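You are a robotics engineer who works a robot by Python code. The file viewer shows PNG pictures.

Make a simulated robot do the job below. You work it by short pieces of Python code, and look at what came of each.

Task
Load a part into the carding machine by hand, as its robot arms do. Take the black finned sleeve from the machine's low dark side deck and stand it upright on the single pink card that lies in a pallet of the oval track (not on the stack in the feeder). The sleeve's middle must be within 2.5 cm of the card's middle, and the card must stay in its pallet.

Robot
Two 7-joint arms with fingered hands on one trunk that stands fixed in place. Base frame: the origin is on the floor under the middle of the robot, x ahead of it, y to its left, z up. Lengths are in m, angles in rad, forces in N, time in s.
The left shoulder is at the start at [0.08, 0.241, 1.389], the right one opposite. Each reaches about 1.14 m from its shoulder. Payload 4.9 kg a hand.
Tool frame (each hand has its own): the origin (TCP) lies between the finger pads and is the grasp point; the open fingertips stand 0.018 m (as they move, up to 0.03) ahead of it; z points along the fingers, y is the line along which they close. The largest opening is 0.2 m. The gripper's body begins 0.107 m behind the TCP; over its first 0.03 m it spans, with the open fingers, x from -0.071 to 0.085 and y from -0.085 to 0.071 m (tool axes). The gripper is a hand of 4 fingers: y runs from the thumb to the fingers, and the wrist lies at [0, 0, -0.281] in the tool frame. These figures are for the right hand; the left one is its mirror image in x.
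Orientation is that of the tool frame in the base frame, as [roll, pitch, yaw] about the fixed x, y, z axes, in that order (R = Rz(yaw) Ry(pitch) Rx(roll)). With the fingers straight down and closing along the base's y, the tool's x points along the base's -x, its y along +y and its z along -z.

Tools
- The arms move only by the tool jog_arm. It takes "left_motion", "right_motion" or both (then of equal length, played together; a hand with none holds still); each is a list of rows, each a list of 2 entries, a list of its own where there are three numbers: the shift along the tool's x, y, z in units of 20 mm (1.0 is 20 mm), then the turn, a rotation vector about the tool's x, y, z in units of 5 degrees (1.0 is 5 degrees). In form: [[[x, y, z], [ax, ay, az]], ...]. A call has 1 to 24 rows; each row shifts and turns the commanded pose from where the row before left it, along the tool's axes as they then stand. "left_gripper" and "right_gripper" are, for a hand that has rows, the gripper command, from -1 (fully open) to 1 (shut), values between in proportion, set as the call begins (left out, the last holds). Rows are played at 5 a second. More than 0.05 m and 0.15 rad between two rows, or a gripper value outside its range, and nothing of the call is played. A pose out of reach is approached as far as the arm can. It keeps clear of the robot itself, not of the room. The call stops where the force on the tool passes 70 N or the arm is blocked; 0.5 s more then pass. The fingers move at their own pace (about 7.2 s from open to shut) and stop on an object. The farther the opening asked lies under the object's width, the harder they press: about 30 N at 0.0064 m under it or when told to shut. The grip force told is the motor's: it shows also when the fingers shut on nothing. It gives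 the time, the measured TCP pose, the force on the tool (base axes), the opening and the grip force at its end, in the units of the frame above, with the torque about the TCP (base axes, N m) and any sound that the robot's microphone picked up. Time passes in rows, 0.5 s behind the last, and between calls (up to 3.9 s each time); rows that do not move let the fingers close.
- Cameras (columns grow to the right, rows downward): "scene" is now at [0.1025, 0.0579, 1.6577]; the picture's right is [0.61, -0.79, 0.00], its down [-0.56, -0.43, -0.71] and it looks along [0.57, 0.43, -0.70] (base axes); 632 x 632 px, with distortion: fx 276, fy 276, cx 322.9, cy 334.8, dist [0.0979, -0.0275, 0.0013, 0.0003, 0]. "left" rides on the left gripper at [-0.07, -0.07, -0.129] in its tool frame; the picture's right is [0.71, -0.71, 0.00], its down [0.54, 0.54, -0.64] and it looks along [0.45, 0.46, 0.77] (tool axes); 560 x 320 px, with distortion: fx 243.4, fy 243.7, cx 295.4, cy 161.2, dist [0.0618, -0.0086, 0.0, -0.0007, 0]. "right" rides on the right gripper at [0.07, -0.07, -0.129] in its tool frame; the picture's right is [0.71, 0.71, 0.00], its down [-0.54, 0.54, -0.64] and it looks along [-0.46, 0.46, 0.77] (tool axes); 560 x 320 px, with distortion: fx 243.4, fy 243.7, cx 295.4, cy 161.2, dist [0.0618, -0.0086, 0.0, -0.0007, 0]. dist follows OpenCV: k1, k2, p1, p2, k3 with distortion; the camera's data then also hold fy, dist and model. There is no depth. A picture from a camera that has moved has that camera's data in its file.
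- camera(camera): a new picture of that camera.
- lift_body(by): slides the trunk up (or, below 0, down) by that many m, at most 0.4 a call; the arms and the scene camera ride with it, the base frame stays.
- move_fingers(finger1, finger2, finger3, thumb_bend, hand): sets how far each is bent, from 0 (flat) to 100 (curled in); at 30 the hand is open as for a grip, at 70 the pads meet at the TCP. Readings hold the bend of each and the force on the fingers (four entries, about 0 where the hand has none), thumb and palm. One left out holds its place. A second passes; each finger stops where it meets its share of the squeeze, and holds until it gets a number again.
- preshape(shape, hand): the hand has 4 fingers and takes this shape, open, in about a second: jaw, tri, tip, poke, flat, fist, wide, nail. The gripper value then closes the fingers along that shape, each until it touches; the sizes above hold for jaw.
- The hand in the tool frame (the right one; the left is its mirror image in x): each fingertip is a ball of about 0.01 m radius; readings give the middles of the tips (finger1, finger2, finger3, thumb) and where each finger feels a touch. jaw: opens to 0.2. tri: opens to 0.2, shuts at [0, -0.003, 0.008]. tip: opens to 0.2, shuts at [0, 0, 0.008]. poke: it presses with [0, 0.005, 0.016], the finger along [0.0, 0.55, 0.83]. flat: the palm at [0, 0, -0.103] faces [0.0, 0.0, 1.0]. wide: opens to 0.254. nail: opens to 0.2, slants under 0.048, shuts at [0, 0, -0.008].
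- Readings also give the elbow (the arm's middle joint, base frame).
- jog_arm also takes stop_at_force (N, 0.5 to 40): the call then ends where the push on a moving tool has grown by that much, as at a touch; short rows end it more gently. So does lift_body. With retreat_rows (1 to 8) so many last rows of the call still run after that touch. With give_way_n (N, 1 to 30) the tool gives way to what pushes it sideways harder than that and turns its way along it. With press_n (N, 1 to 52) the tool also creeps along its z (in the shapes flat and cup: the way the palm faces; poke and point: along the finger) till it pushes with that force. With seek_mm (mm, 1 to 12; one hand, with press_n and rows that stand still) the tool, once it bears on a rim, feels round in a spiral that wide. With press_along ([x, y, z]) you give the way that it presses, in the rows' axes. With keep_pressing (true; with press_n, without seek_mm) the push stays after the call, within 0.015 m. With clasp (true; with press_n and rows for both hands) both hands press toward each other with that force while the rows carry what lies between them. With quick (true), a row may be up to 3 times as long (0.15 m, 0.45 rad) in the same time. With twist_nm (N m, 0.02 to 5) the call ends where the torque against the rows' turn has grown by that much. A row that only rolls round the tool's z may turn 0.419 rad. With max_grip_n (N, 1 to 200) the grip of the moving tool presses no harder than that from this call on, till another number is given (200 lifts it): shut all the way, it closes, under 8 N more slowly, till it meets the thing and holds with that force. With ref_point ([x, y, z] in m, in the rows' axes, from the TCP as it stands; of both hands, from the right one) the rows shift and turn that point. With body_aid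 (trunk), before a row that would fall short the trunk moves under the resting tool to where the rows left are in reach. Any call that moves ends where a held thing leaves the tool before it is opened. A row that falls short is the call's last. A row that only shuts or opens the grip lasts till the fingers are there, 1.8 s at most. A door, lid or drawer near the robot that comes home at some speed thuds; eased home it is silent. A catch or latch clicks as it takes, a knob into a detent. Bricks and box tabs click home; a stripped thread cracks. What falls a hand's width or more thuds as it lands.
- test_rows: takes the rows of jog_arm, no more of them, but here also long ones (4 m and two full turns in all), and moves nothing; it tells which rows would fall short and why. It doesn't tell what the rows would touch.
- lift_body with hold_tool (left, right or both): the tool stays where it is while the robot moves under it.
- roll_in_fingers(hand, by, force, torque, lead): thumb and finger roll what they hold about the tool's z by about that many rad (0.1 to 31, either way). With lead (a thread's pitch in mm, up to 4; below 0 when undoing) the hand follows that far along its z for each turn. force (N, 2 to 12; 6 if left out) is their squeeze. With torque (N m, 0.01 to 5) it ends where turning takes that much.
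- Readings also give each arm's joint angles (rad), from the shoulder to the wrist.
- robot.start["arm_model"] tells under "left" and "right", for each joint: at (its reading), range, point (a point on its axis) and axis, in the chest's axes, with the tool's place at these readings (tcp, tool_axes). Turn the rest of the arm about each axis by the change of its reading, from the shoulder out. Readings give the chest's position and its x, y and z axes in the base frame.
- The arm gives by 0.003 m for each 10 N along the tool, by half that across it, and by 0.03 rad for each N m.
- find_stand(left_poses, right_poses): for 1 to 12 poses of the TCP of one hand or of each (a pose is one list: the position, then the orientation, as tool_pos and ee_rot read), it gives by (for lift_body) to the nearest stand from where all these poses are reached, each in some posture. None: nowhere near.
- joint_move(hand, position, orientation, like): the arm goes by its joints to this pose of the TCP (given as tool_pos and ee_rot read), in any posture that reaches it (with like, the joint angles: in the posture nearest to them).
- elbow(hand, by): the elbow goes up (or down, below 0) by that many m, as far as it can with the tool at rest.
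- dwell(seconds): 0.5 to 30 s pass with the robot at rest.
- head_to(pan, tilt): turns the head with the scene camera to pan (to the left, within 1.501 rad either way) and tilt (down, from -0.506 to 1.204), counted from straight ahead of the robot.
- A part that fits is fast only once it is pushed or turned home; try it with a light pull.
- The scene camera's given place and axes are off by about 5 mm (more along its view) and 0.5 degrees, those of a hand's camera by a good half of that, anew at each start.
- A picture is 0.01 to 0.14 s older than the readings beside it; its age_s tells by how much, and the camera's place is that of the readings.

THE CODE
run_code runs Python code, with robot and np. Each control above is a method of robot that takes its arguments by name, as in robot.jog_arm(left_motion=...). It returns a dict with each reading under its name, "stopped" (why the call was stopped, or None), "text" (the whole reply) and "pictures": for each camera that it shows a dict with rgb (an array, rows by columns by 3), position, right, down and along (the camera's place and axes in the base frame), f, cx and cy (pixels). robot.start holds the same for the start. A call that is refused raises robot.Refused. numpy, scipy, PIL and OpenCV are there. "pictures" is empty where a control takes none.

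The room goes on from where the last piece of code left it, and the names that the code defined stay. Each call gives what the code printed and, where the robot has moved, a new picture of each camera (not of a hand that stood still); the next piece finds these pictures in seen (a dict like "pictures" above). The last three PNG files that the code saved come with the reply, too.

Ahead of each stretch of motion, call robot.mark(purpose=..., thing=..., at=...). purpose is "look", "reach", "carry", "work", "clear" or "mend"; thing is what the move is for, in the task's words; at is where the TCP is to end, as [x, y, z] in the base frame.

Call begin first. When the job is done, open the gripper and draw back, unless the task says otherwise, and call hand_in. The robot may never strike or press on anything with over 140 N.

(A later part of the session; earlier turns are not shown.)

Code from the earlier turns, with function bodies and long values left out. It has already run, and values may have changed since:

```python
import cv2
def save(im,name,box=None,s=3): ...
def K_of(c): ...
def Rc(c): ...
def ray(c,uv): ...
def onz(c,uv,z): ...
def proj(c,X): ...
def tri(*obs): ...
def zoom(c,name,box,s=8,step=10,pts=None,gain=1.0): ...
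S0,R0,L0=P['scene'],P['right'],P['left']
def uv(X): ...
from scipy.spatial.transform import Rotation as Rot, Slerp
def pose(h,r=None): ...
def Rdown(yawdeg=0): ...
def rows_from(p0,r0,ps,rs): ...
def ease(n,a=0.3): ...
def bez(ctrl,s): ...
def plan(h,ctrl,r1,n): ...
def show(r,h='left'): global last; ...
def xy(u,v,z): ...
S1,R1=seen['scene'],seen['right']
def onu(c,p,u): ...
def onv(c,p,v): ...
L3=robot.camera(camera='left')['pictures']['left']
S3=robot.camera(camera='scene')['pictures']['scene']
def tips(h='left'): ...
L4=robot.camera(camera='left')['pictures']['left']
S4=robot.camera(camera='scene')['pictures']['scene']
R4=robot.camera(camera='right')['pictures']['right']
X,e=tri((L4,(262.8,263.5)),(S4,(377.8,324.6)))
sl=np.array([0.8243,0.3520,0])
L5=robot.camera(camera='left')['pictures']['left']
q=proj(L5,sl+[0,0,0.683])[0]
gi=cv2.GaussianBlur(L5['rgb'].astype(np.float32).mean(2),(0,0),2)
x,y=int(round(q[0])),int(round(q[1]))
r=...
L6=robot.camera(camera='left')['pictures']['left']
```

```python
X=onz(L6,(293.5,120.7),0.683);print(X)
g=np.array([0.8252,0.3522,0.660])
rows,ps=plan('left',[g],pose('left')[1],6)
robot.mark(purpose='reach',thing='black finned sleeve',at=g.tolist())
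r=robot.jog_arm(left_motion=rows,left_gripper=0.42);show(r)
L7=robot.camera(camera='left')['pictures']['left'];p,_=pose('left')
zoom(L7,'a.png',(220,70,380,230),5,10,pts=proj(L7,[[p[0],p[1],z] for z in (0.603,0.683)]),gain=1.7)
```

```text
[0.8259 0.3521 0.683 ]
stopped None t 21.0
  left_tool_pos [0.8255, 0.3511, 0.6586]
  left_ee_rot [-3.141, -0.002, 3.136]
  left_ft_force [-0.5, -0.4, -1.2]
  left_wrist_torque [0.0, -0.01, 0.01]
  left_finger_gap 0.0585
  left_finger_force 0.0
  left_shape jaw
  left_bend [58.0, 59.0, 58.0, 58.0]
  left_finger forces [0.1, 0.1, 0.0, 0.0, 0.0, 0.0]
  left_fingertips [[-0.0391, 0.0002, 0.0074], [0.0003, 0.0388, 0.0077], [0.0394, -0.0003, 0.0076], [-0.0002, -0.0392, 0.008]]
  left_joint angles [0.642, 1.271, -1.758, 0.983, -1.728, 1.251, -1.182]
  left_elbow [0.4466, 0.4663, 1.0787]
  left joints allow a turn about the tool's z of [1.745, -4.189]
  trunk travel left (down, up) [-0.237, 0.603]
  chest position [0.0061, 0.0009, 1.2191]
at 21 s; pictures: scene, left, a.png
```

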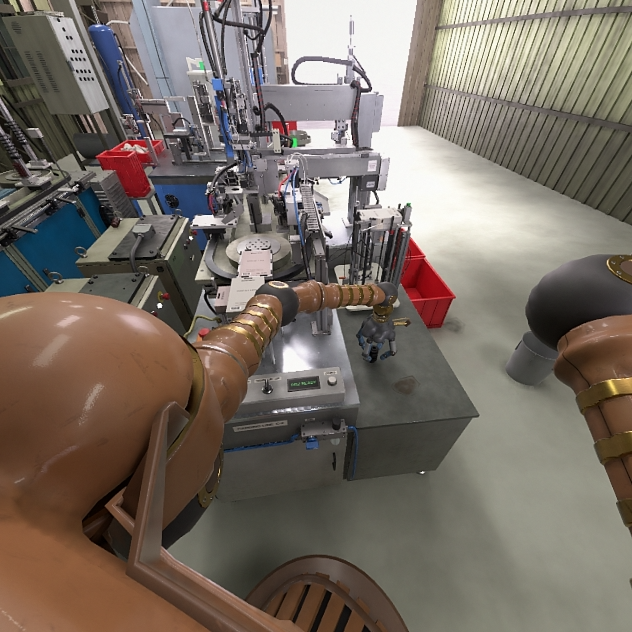

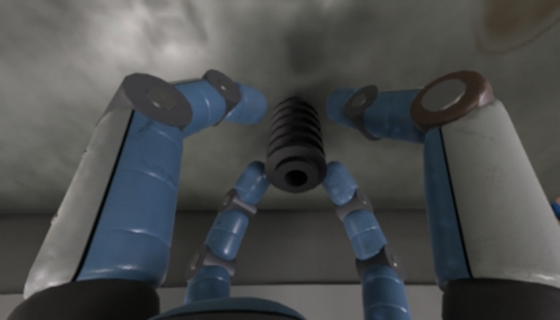

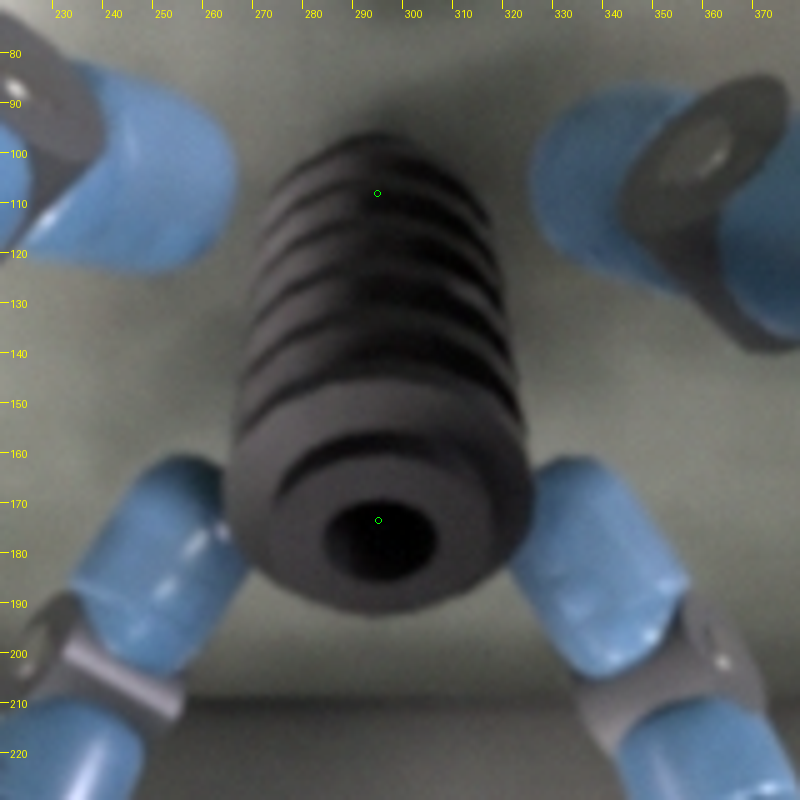

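```python
Z=[[0,0,0],[0,0,0]]
S7=seen['scene']
r=robot.jog_arm(left_motion=[Z]*3,left_gripper=1,max_grip_n=14);show(r)
L8=robot.camera(camera='left')['pictures']['left'];p,_=pose('left')
zoom(L8,'a.png',(220,70,380,230),5,10,pts=proj(L8,[[p[0],p[1],z] for z in (0.603,0.683)]),gain=1.7)
zoom(S7,'b.png',(220,230,300,310),12,5)
zoom(S7,'c.png',(190,130,350,300),6,10)
```

```text
stopped None t 23.0
  left_tool_pos [0.8255, 0.351, 0.6587]
  left_ee_rot [-3.141, -0.001, 3.136]
  left_ft_force [0.7, -0.1, -0.5]
  left_mean force [-0.02, 0.17, 0.0]
  left_wrist_torque [0.01, 0.03, 0.0]
  left_finger_gap 0.0339
  left_finger_force 14.1
  left_shape jaw
  left_bend [64.0, 63.0, 64.0, 63.0]
  left_finger forces [11.8, 12.1, 11.6, 0.0, 11.6, 0.1]
  left_fingertips [[-0.0249, 0.0001, 0.0077], [0.0, 0.0276, 0.0072], [0.026, -0.0008, 0.0072], [0.0004, -0.0243, 0.0077]]
  left_touch [[-0.0184, 0.0008, 0.0085], [-0.0001, 0.0206, 0.0068], [0.0189, 0.0009, 0.0088], [0.0, -0.0172, 0.0059]]
  left_joint angles [0.642, 1.271, -1.759, 0.984, -1.73, 1.251, -1.182]
  left_elbow [0.4466, 0.4663, 1.0787]
  left joints allow a turn about the tool's z of [1.745, -4.189]
  trunk travel left (down, up) [-0.237, 0.603]
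  chest position [0.0061, 0.0009, 1.2191]
at 23 s; pictures: scene, left, a.png, b.png, c.png
```

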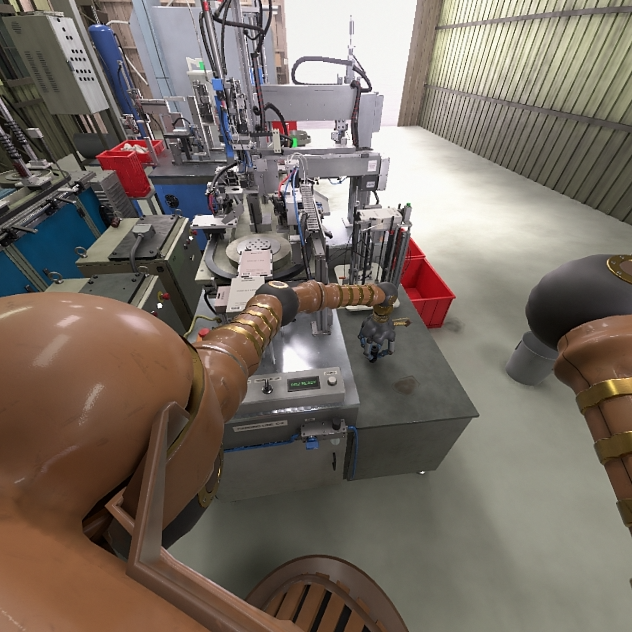

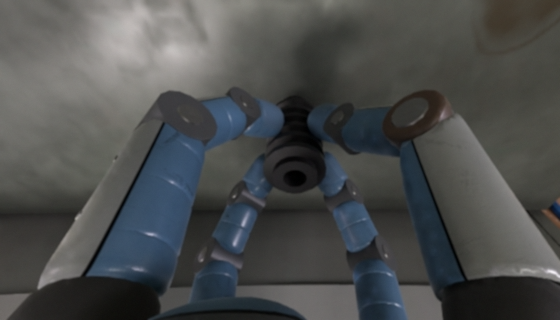

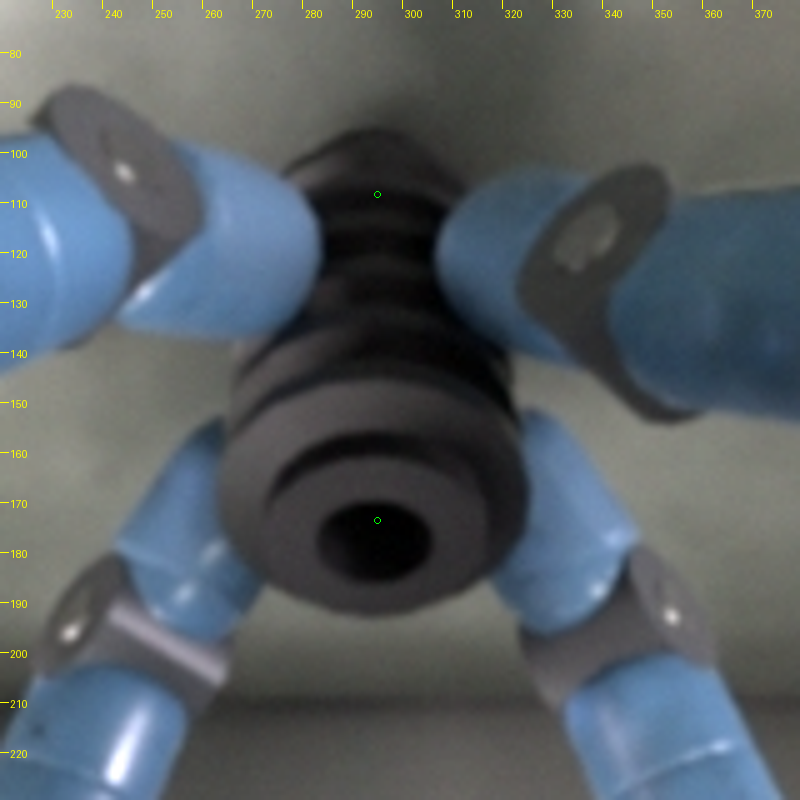

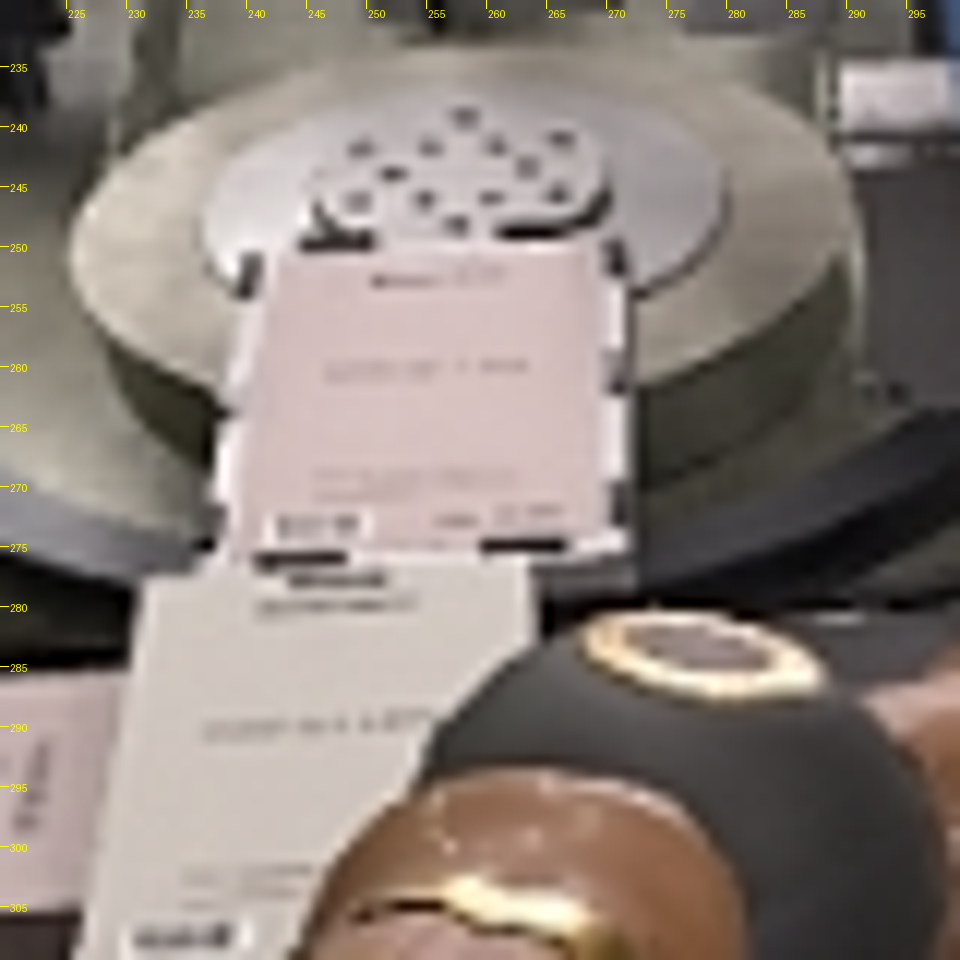

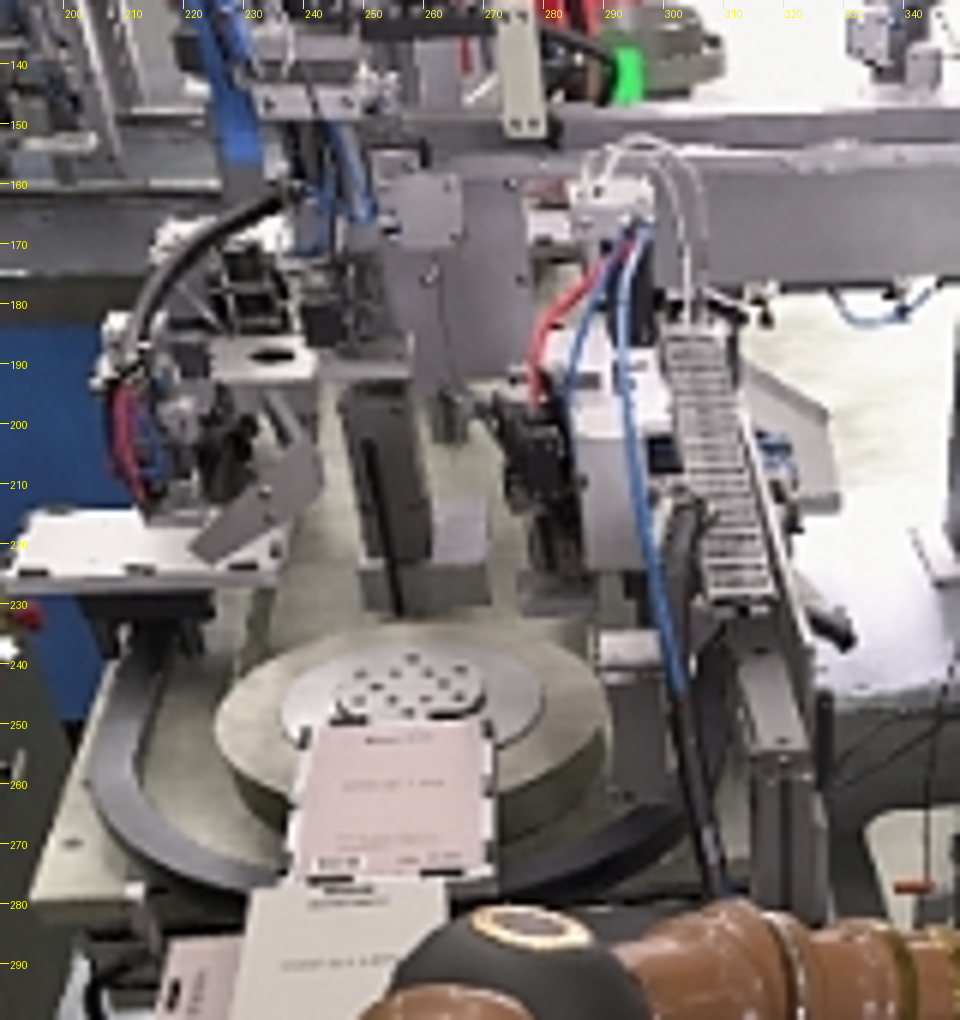

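```python
c7=[(242.5,250.8),(269.2,249.8),(270,275),(238.3,276.3)];c3=[(234,217.3),(264,216.3),(264,239.5),(229,240.5)]
for c,cs in((S7,c7),(S3,c3)):
    Q=np.array([onz(c,p,0.98) for p in cs]);print(np.array([uv(q) for q in Q]),Q.mean(0))
print('NR',tri((S7,c7[2]),(S3,c3[2]),(S0,(276.5,313.5))),'FR',tri((S7,c7[1]),(S3,c3[1]),(S0,(276,287.2))))
for n,a,b in [('chain',(313,230),(314.5,277)),('post',(319.5,253),(320.5,298.7)),('manif',(291,162),(295,208)),('red',(278.5,196),(284.5,243)),('block',(294,238),(298,283)),('hose',(303,245),(305.5,292)),('hub',(257.5,248),(265,285))]:
    X,e=tri((S7,a),(S1,b));print(n,uv(X),np.round(e,4))
```

```text
[[1.1101 0.1332 0.98  ]
 [1.1067 0.0352 0.98  ]
 [0.9324 0.0327 0.98  ]
 [0.937  0.1356 0.98  ]] [0.6628 0.7819 0.98  ]
[[1.1129 0.1361 0.98  ]
 [1.1115 0.0356 0.98  ]
 [0.9373 0.0338 0.98  ]
 [0.9418 0.1366 0.98  ]] [0.6649 0.7859 0.98  ]
NR (array([0.6387, 0.687 , 0.9789]), [0.002001929937564227, 0.0010042946376753355, 0.0015407918800530965]) FR (array([0.7604, 0.8103, 0.9795]), [0.0013841873623683962, 0.0007948814520635407, 0.0008152874921221902])
chain [ 0.9742 -0.1192  1.1046] [0.0007 0.0007]
post [ 0.8837 -0.1288  1.0737] [0.0002 0.0002]
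manif [ 1.4087 -0.0818  1.1857] [0. 0.]
red [ 1.1749 -0.0213  1.1414] [0.0003 0.0003]
block [ 0.9842 -0.0579  1.0777] [0.0004 0.0004]
hose [ 0.904  -0.0802  1.0922] [0.0014 0.0014]
hub [1.1565 0.082  0.9647] [0.0004 0.0004]
at 23 s; pictures: none, as the robot has not moved
```

```python
card=np.array([0.664,0.784,0.98])
robot.mark(purpose='carry',thing='black finned sleeve',at=[0.8255,0.351,0.829])
r=robot.lift_body(by=0.17);show(r)
L9=robot.camera(camera='left')['pictures']['left'];p,_=pose('left')
zoom(L9,'a.png',(220,70,380,230),5,10,pts=proj(L9,[p+[0,0,z] for z in (-0.056,0.024)]),gain=1.7)
p0=uv(p)
rows,ps=plan('left',[xy(p0[0]-0.02,p0[1],1.05),xy(0.71,-0.28,1.22),xy(0.72,0.04,1.20),xy(0.97,0.085,1.19),card+[0,0,0.115]],Rdown(-35),24) if False else (None,None)
def plan2(h,ctrl,r1,n,a=0.2):
    p0,r0=pose(h);s=ease(n,a);ps=bez([p0]+list(ctrl),s)
    rs=Slerp([0,1],Rot.concatenate([r0,r1]))(np.clip(s,0,1))
    return rows_from(p0,r0,ps,rs),ps
rows,ps=plan2('left',[xy(p0[0]-0.02,p0[1],1.05),xy(0.71,-0.28,1.22),xy(0.72,0.04,1.20),xy(0.97,0.085,1.19),card+[0,0,0.115]],Rdown(-35),24,0.25)
print(np.array([uv(q) for q in ps]),np.linalg.norm(np.diff(ps,axis=0),axis=1).max())
print(robot.test_rows(left_motion=rows)['text'])
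```

```text
stopped None t 25.7
  left_tool_pos [0.8256, 0.3526, 0.828]
  left_ee_rot [-3.141, -0.001, 3.136]
  left_ft_force [1.5, 1.4, -1.3]
  left_wrist_torque [-0.01, 0.01, -0.03]
  left_finger_gap 0.0339
  left_finger_force 14.1
  left_shape jaw
  left_bend [64.0, 63.0, 64.0, 63.0]
  left_finger forces [12.1, 12.2, 12.3, 0.1, 11.2, 0.0]
  left_fingertips [[-0.0249, 0.0001, 0.0077], [0.0, 0.0276, 0.0072], [0.026, -0.0008, 0.0072], [0.0004, -0.0243, 0.0077]]
  left_touch [[-0.0185, 0.0014, 0.008], [0.0005, 0.0204, 0.0075], [0.0198, 0.0012, 0.0079], [0.0001, -0.0169, 0.0076]]
  left_joint angles [0.646, 1.264, -1.747, 0.986, -1.744, 1.257, -1.182]
  left_elbow [0.4441, 0.4609, 1.245]
  trunk travel left (down, up) [-0.407, 0.433]
  chest position [0.0083, 0.0002, 1.3883]
[[ 0.8326 -0.3344  0.8334]
 [ 0.8309 -0.3342  0.849 ]
 [ 0.8276 -0.3334  0.8737]
 [ 0.8222 -0.3309  0.9055]
 [ 0.8146 -0.3256  0.9422]
 [ 0.8054 -0.3164  0.9805]
 [ 0.7956 -0.3026  1.0178]
 [ 0.7862 -0.2837  1.0528]
 [ 0.7783 -0.2593  1.0847]
 [ 0.773  -0.2297  1.1125]
 [ 0.7717 -0.1959  1.1355]
 [ 0.7751 -0.1593  1.1535]
 [ 0.7836 -0.1214  1.1664]
 [ 0.7975 -0.0838  1.1747]
 [ 0.8165 -0.0478  1.1787]
 [ 0.8403 -0.0145  1.1788]
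 [ 0.8683  0.0151  1.1753]
 [ 0.8997  0.0403  1.1682]
 [ 0.9333  0.0602  1.1575]
 [ 0.9656  0.0737  1.1435]
 [ 0.9926  0.0811  1.1275]
 [ 1.0114  0.0841  1.1116]
 [ 1.0211  0.0848  1.0995]
 [ 1.0239  0.0849  1.095 ]] 0.040942382187074404
every row is in reach
left fingertips at the last pose, as now bent (base frame): [[0.684, 0.769, 1.089], [0.68, 0.806, 1.09], [0.643, 0.798, 1.089], [0.65, 0.764, 1.09]]
at 26 s; pictures: scene, right, left, a.png
```

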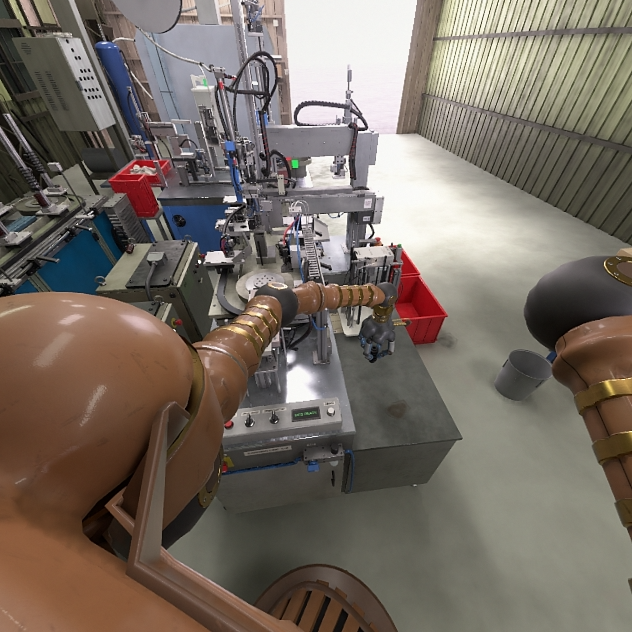

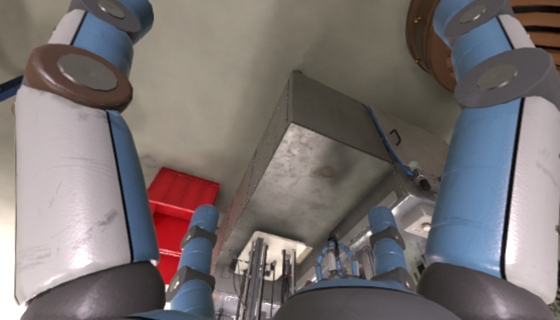

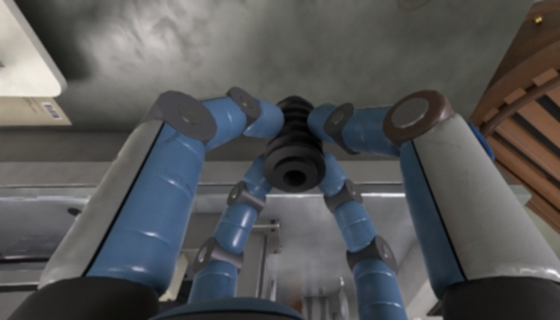

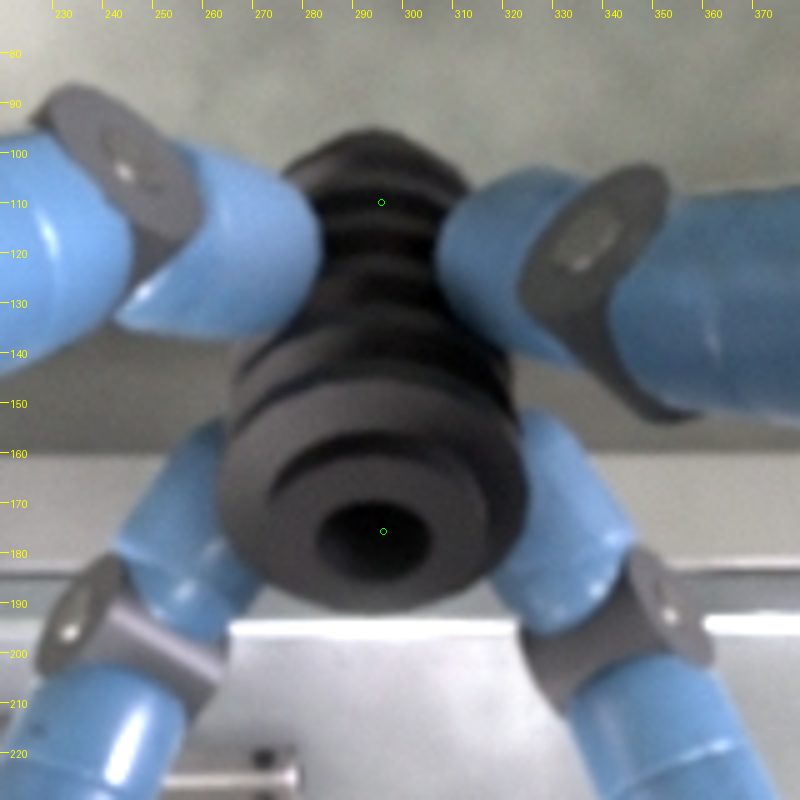

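```python
rows,ps=plan2('left',[xy(p0[0]-0.02,p0[1],1.06),xy(0.70,-0.29,1.23),xy(0.70,0.05,1.20),xy(0.97,0.085,1.19),card+[0,0,0.105]],Rdown(-35),24,0.25)
robot.mark(purpose='carry',thing='black finned sleeve',at=(card+[0,0,0.105]).tolist())
r=robot.jog_arm(left_motion=rows);show(r)
L10=robot.camera(camera='left')['pictures']['left'];S10=robot.camera(camera='scene')['pictures']['scene'];p,_=pose('left')
cc=[xy(1.111,0.135,.98),xy(1.110,0.035,.98),xy(0.936,0.034,.98),xy(0.938,0.136,.98),card]
zoom(L10,'a.png',(130,0,460,230),4,20,pts=proj(L10,cc))
zoom(S10,'b.png',(205,215,325,335),8,10,pts=proj(S10,cc))
```

```text
stopped None t 31.0
  left_tool_pos [0.6635, 0.783, 1.0865]
  left_ee_rot [-3.136, 0.001, 2.526]
  left_ft_force [0.1, 0.3, -1.9]
  left_wrist_torque [0.01, -0.03, -0.01]
  left_finger_gap 0.0339
  left_finger_force 14.2
  left_shape jaw
  left_bend [64.0, 63.0, 64.0, 63.0]
  left_finger forces [11.5, 13.8, 13.4, 0.0, 10.7, 0.0]
  left_fingertips [[-0.0249, 0.0001, 0.0077], [0.0, 0.0276, 0.0072], [0.026, -0.0008, 0.0072], [0.0004, -0.0243, 0.0077]]
  left_touch [[-0.0192, 0.0021, 0.0079], [0.0012, 0.0206, 0.0076], [0.0189, 0.0008, 0.0073], [0.0, -0.0174, 0.0072]]
  left_joint angles [1.241, 1.55, -1.578, 1.023, -1.583, 1.553, -2.405]
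  left_elbow [0.2644, 0.6505, 1.3816]
  left joints allow a turn about the tool's z of [0.524, -5.411]
  trunk travel left (down, up) [-0.407, 0.433]
  chest position [0.0065, 0.004, 1.3891]
at 31 s; pictures: scene, left, a.png, b.png
```

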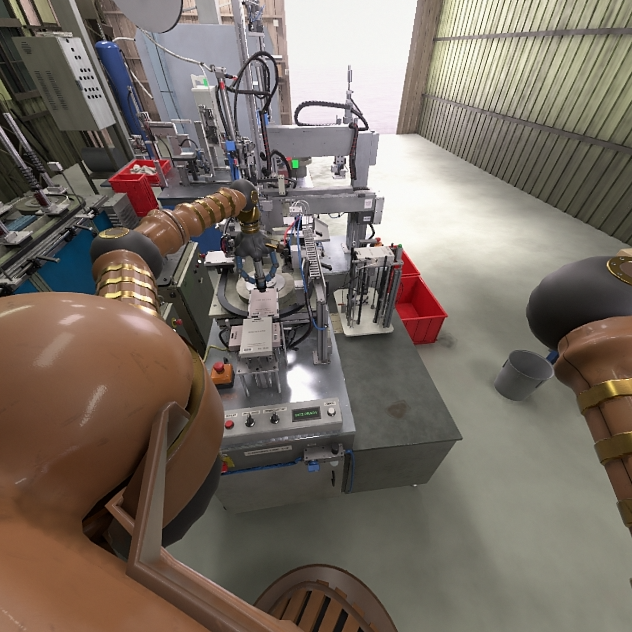

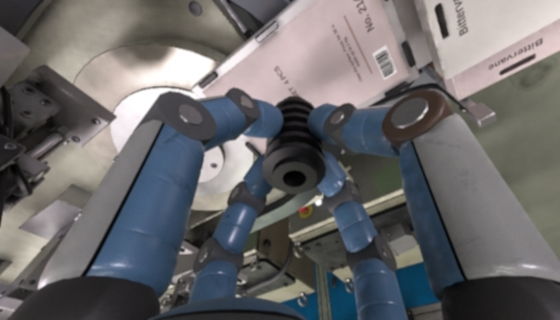

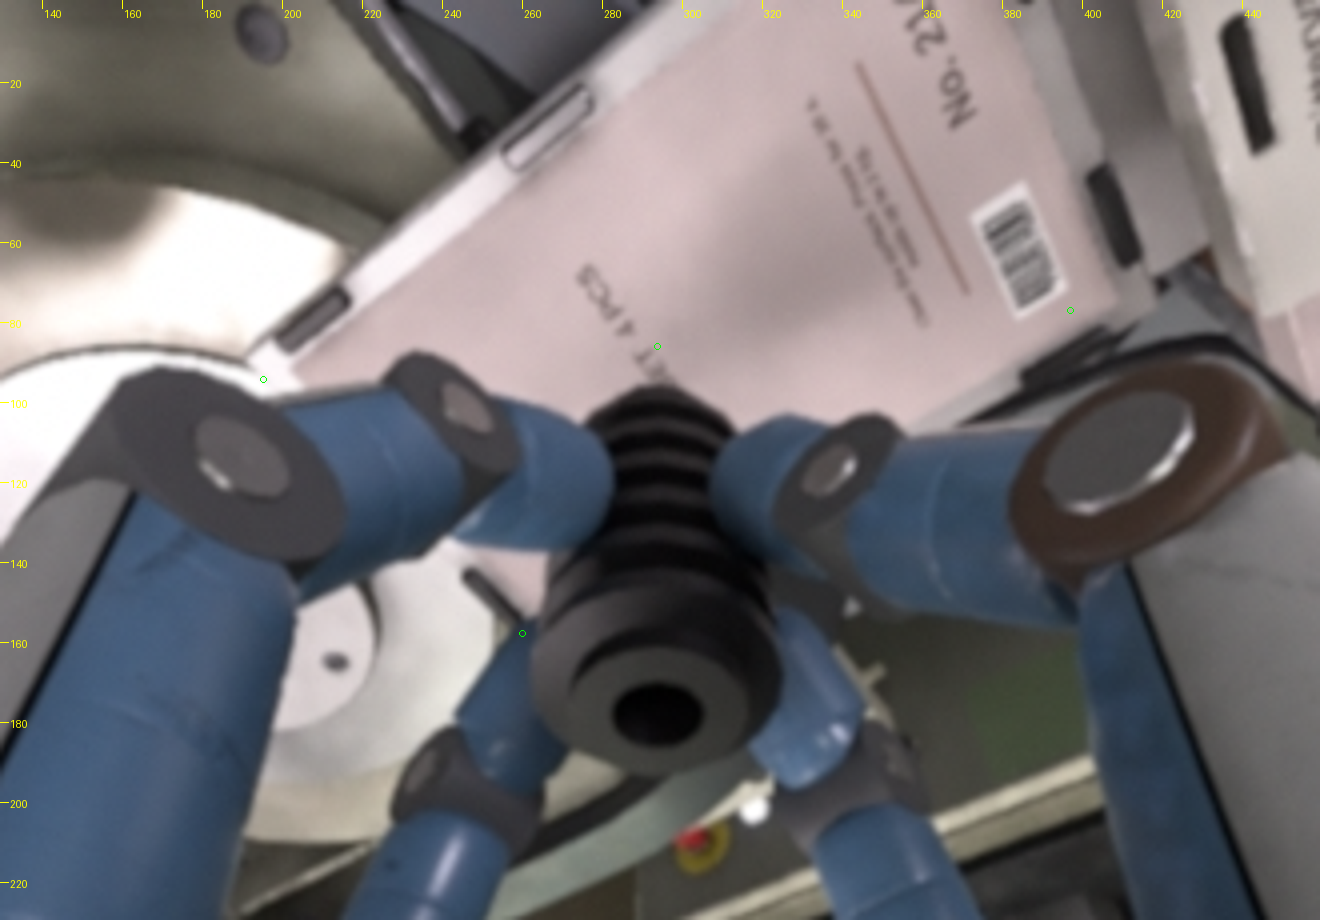

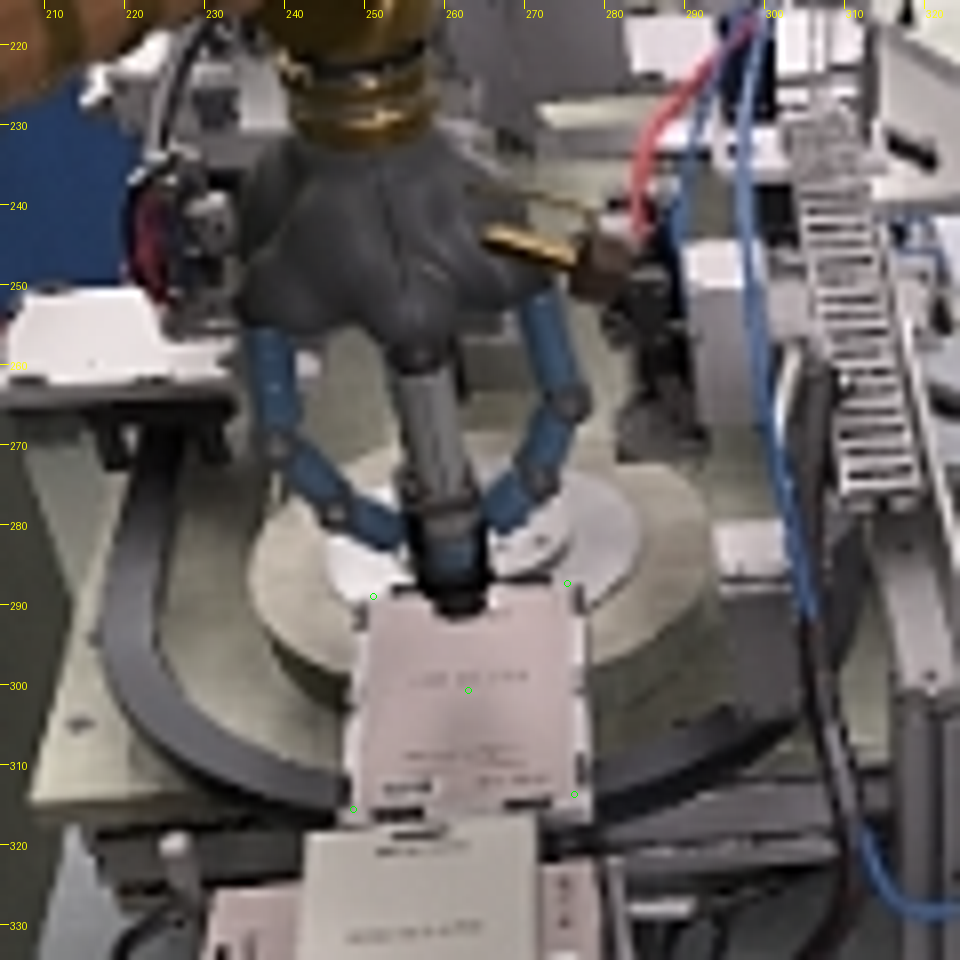

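```python
print('NL',tri((L10,(408.5,74)),(L0,(183.5,44))),tri((L10,(408.5,74)),(S10,(248.5,315.8)),(S7,c7[3])))
print('bar',tri((L10,(384.5,62)),(L0,(166.5,21))),tri((L10,(384.5,62)),(S10,(255.5,312.9)),(S7,(245.8,273.2)),(S3,(237.7,238))))
print('FR',tri((L10,(202.5,92.5)),(S10,(275.5,287.7)),(S7,c7[1]),(S3,c3[1])))
for z in (0.98,0.984,0.988):
    a,b=onz(L10,(202.5,92.5),z),onz(L10,(408.5,74),z);print(z,uv(a),uv(b),(a+b)/2)
```

```text
NL (array([0.5657, 0.7509, 0.9957]), [0.00052090033380582, 0.0005209003338057976]) (array([0.5617, 0.7525, 0.9861]), [0.0009285725729230516, 0.0007177339042884444, 0.0014527942341900039])
bar (array([0.5901, 0.7445, 0.9932]), [4.320752532774674e-05, 4.3207525328109946e-05]) (array([0.5885, 0.7452, 0.9864]), [0.0014338733663196454, 0.000692353017023079, 0.0002778863872832006, 0.0008275197934104692])
FR (array([0.7532, 0.8029, 0.9843]), [0.001860039700979172, 0.0013576056019147522, 0.0010169963106161975, 0.0003535018870268153])
0.98 [1.1027 0.0376 0.98  ] [0.9282 0.1394 0.98  ] [0.6555 0.7806 0.98  ]
0.984 [1.1004 0.037  0.984 ] [0.9289 0.1371 0.984 ] [0.6559 0.779  0.984 ]
0.988 [1.0981 0.0365 0.988 ] [0.9295 0.1348 0.988 ] [0.6563 0.7774 0.988 ]
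at 31 s; pictures: none, as the robot has not moved
```

```python
tg=np.array([0.657,0.7775,1.056])
robot.mark(purpose='carry',thing='black finned sleeve onto the pink card',at=[0.657,0.7775,1.04])
rows,ps=plan('left',[tg+[0,0,0.015],tg],Rdown(-35.3),4)
r=robot.jog_arm(left_motion=rows);show(r)
r=robot.jog_arm(left_motion=[[[0,0,0.06],[0,0,0]]]*22,stop_at_force=2.5);show(r)
L11=robot.camera(camera='left')['pictures']['left'];S11=robot.camera(camera='scene')['pictures']['scene']
zoom(L11,'a.png',(130,0,460,230),4,20)
zoom(S11,'b.png',(225,255,305,335),10,10)
```

```text
stopped None t 32.0
  left_tool_pos [0.6557, 0.7784, 1.055]
  left_ee_rot [3.136, 0.002, 2.53]
  left_ft_force [0.1, -0.1, -0.4]
  left_wrist_torque [-0.01, 0.0, 0.01]
  left_finger_gap 0.0339
  left_finger_force 13.7
  left_shape jaw
  left_bend [64.0, 63.0, 64.0, 63.0]
  left_finger forces [11.6, 13.8, 13.3, 0.0, 10.7, 0.0]
  left_fingertips [[-0.0249, 0.0001, 0.0077], [0.0, 0.0276, 0.0072], [0.026, -0.0008, 0.0072], [0.0004, -0.0243, 0.0077]]
  left_touch [[-0.0187, 0.0013, 0.0077], [0.0013, 0.0205, 0.0063], [0.0185, 0.0008, 0.0084], [-0.0002, -0.0163, 0.0067]]
  left_joint angles [1.272, 1.517, -1.6, 1.082, -1.609, 1.51, -2.374]
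  left_elbow [0.2511, 0.6531, 1.3643]
  left joints allow a turn about the tool's z of [0.524, -5.411]
  trunk travel left (down, up) [-0.407, 0.433]
  chest position [0.0066, 0.0041, 1.3891]
stopped stopped in row 14 (left hand): the force on the tool changed by as much as was asked; the commanded pose now lies on the row's line, as far along as the tool got t 35.3
  left_tool_pos [0.6582, 0.7773, 1.0415]
  left_ee_rot [3.137, 0.002, 2.53]
  left_ft_force [-1.1, -0.2, -0.3]
  left_wrist_torque [0.01, -0.03, -0.02]
  left_finger_gap 0.0332
  left_finger_force 14.1
  left_shape jaw
  left_bend [64.0, 63.0, 64.0, 64.0]
  left_finger forces [12.1, 13.4, 12.6, 0.0, 10.6, 0.0]
  left_fingertips [[-0.0267, 0.0, 0.0081], [0.0, 0.0276, 0.0072], [0.026, -0.0008, 0.0072], [-0.0005, -0.0232, 0.0088]]
  left_touch [[-0.0191, 0.0012, 0.008], [0.0002, 0.021, 0.0068], [0.0194, 0.0016, 0.0079], [-0.0001, -0.0171, 0.0074]]
  left_joint angles [1.264, 1.501, -1.609, 1.066, -1.616, 1.494, -2.379]
  left_elbow [0.2519, 0.655, 1.3564]
  left joints allow a turn about the tool's z of [0.524, -5.411]
  trunk travel left (down, up) [-0.408, 0.432]
  chest position [0.0064, 0.004, 1.3891]
at 35 s; pictures: scene, left, a.png, b.png
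```

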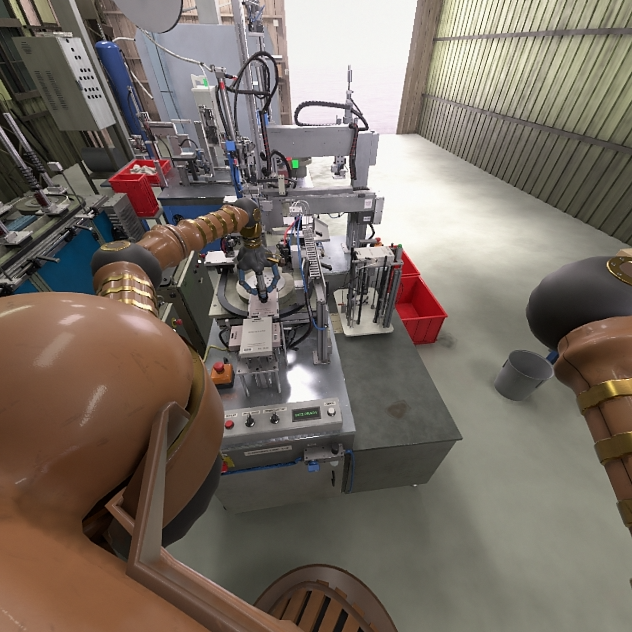

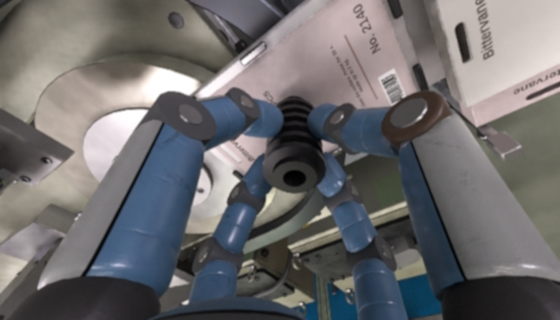

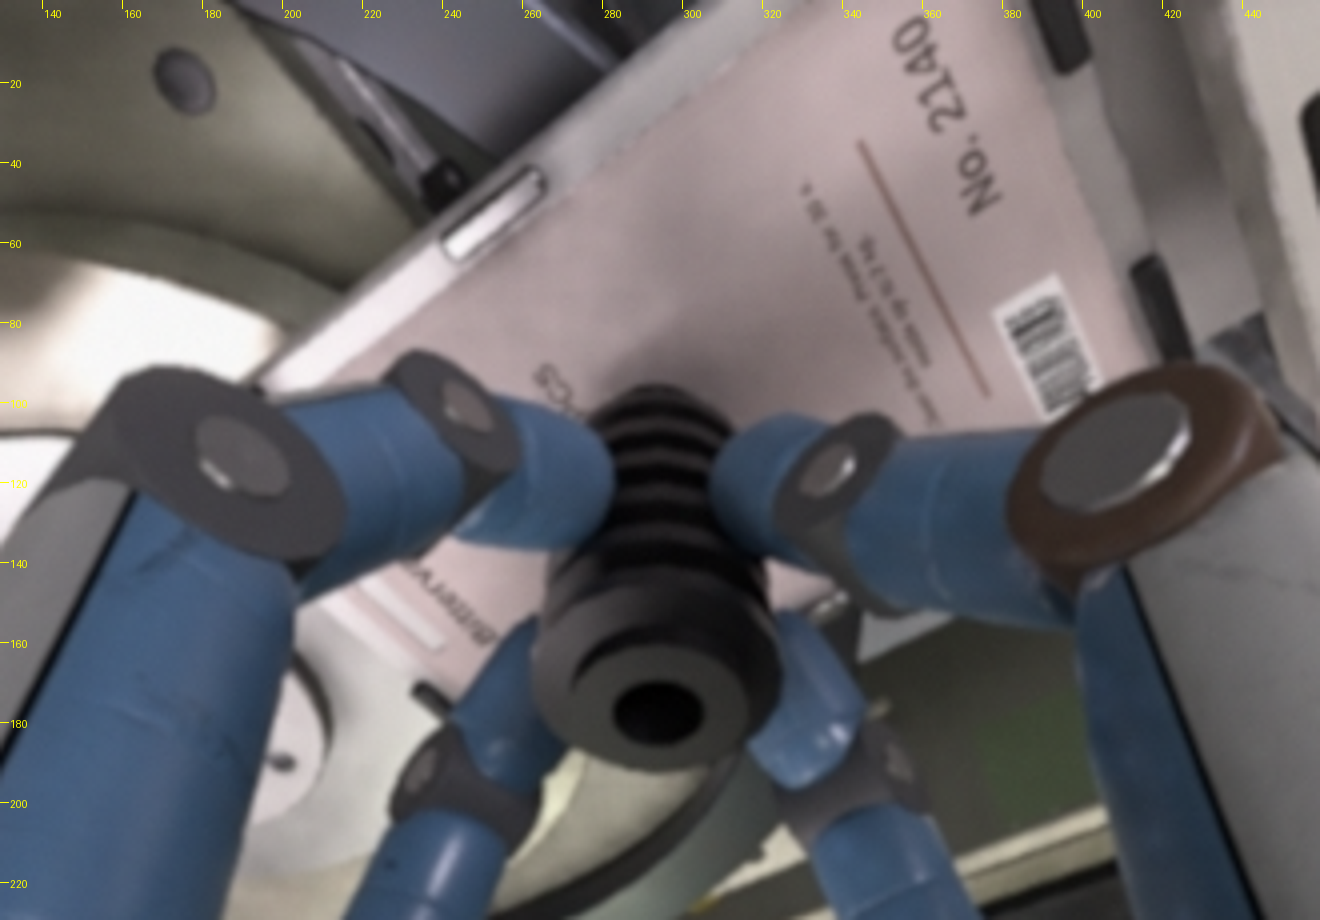

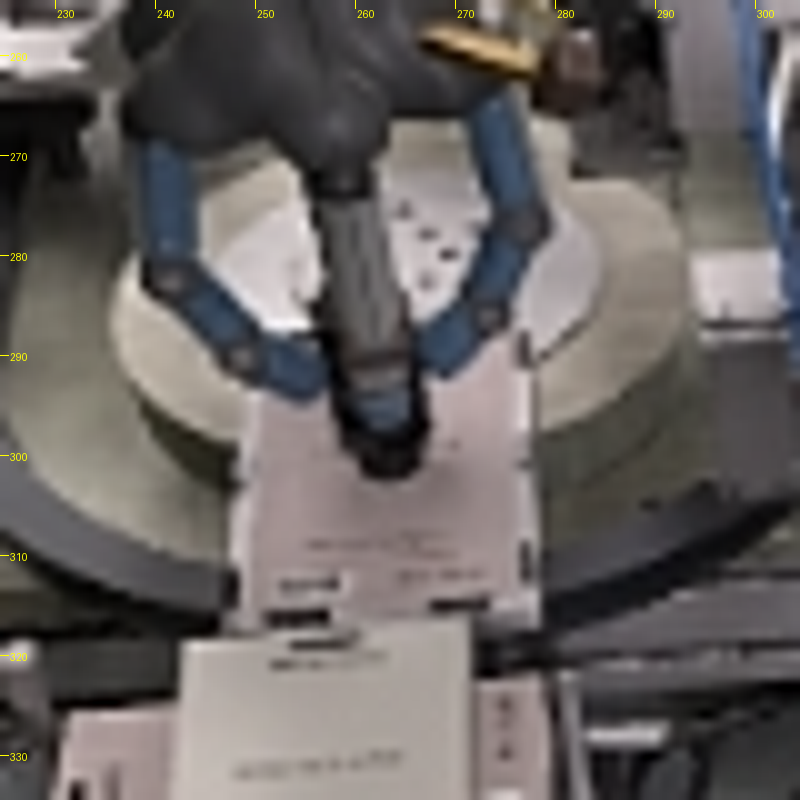

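```python
r=robot.dwell(seconds=1.0);print([ (k,r[k]) for k in r if 'force' in k and k.startswith('left')],r['left_tool_pos'])
for a,b in [((344,15),(344.5,34.5)),((371.5,73),(376.5,98.5)),((385.5,45),(393.5,68)),((372,53),(377.5,77))]:
    print(tri((L10,a),(L11,b)))
```

```text
[('left_ft_force', [-0.6, 0.8, -0.3]), ('left_mean force', [-0.03, -0.02, -0.3]), ('left_finger_force', 13.9), ('left_finger forces', [12.7, 14.4, 13.7, 0.1, 11.0, 0.0])] [0.6582, 0.7773, 1.0415]
(array([0.6327, 0.7182, 0.9795]), [0.00014245305563563145, 0.00014245305563544448])
(array([0.5945, 0.7576, 0.9854]), [0.0002974923655925735, 0.0002974923655927477])
(array([0.5912, 0.7331, 0.9843]), [0.0003577484164615438, 0.00035774841646177437])
(array([0.6009, 0.7407, 0.9861]), [0.00032894292860855874, 0.0003289429286085493])
at 36 s; pictures: scene
```

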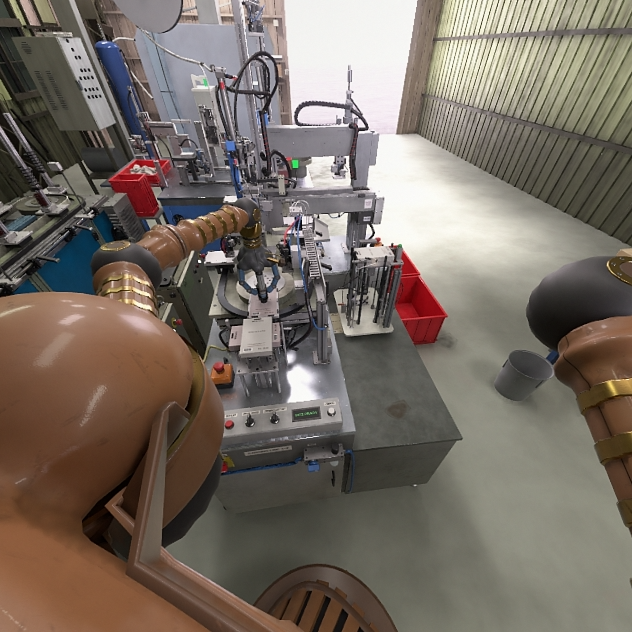

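```python
r=robot.jog_arm(left_motion=[Z]*4,press_n=2);show(r);print(r['text'][:300])
```

```text
stopped None t 37.3
  left_tool_pos [0.6579, 0.7774, 1.0412]
  left_ee_rot [3.136, 0.002, 2.53]
  left_ft_force [0.4, -0.6, 1.4]
  left_mean force [0.44, -0.09, 1.63]
  left_wrist_torque [0.01, 0.01, -0.01]
  left_finger_gap 0.0341
  left_finger_force 14.2
  left_shape jaw
  left_bend [64.0, 63.0, 64.0, 63.0]
  left_finger forces [12.7, 14.7, 14.3, 0.0, 11.2, 0.1]
  left_fingertips [[-0.0267, 0.0, 0.0081], [0.0, 0.0276, 0.0072], [0.026, -0.0003, 0.008], [-0.0003, -0.0243, 0.0067]]
  left_touch [[-0.0186, 0.0008, 0.009], [-0.001, 0.0214, 0.0063], [0.0192, 0.0021, 0.0075], [-0.0002, -0.0171, 0.0063]]
  left_joint angles [1.265, 1.501, -1.609, 1.068, -1.618, 1.492, -2.381]
  left_elbow [0.2519, 0.655, 1.3564]
  left joints allow a turn about the tool's z of [0.524, -5.411]
  trunk travel left (down, up) [-0.408, 0.432]
  chest position [0.0062, 0.0036, 1.3892]
time: 37.3
left_tool_pos: [0.6579, 0.7774, 1.0412]
left_ee_rot: [3.136, 0.002, 2.53]
left_ft_force: [0.4, -0.6, 1.4]
left_mean force: [0.44, -0.09, 1.63]
left_wrist_torque: [0.01, 0.01, -0.01]
left_finger_gap: 0.0341
left_finger_force: 14.2
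left_shape: jaw
left_bend: [64.0, 63.0, 64.0, 63.0]
left_fi
at 37 s; pictures: scene
```

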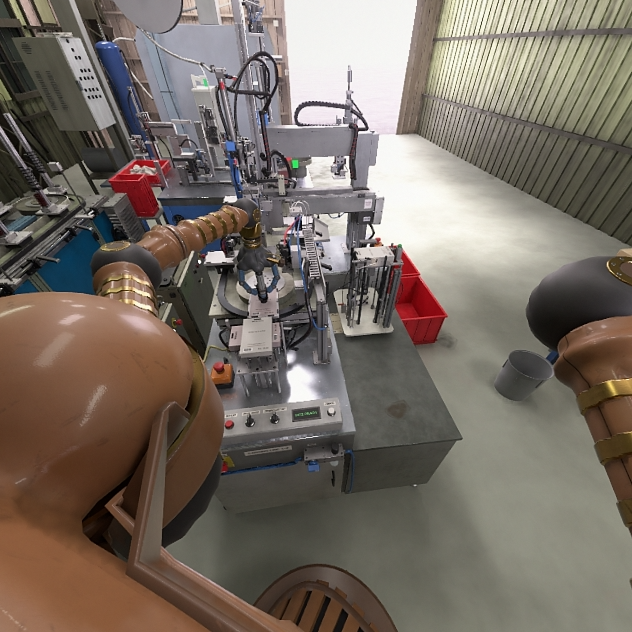

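```python
robot.mark(purpose='clear',thing='black finned sleeve',at=[0.658,0.777,1.041])
r=robot.jog_arm(left_motion=[Z]*2,left_gripper=0.28);show(r)
L12=robot.camera(camera='left')['pictures']['left']
zoom(L12,'a.png',(130,0,460,230),4,20)
```

```text
stopped None t 38.9
  left_tool_pos [0.6573, 0.779, 1.0393]
  left_ee_rot [3.136, 0.002, 2.53]
  left_ft_force [0.4, 0.4, -0.1]
  left_mean force [0.12, -0.18, 1.02]
  left_wrist_torque [0.03, 0.01, -0.02]
  left_finger_gap 0.0735
  left_finger_force 0.1
  left_shape jaw
  left_bend [56.0, 56.0, 56.0, 55.0]
  left_finger forces [0.1, 0.1, 0.0, 0.0, 0.1, 0.0]
  left_fingertips [[-0.0447, 0.0005, 0.0081], [0.0006, 0.0467, 0.0085], [0.0454, -0.0004, 0.0079], [0.0006, -0.0451, 0.0082]]
  left_joint angles [1.265, 1.501, -1.609, 1.068, -1.618, 1.492, -2.379]
  left_elbow [0.2519, 0.655, 1.3564]
  left joints allow a turn about the tool's z of [0.524, -5.411]
  trunk travel left (down, up) [-0.408, 0.432]
  chest position [0.0064, 0.004, 1.3891]
at 39 s; pictures: scene, left, a.png
```

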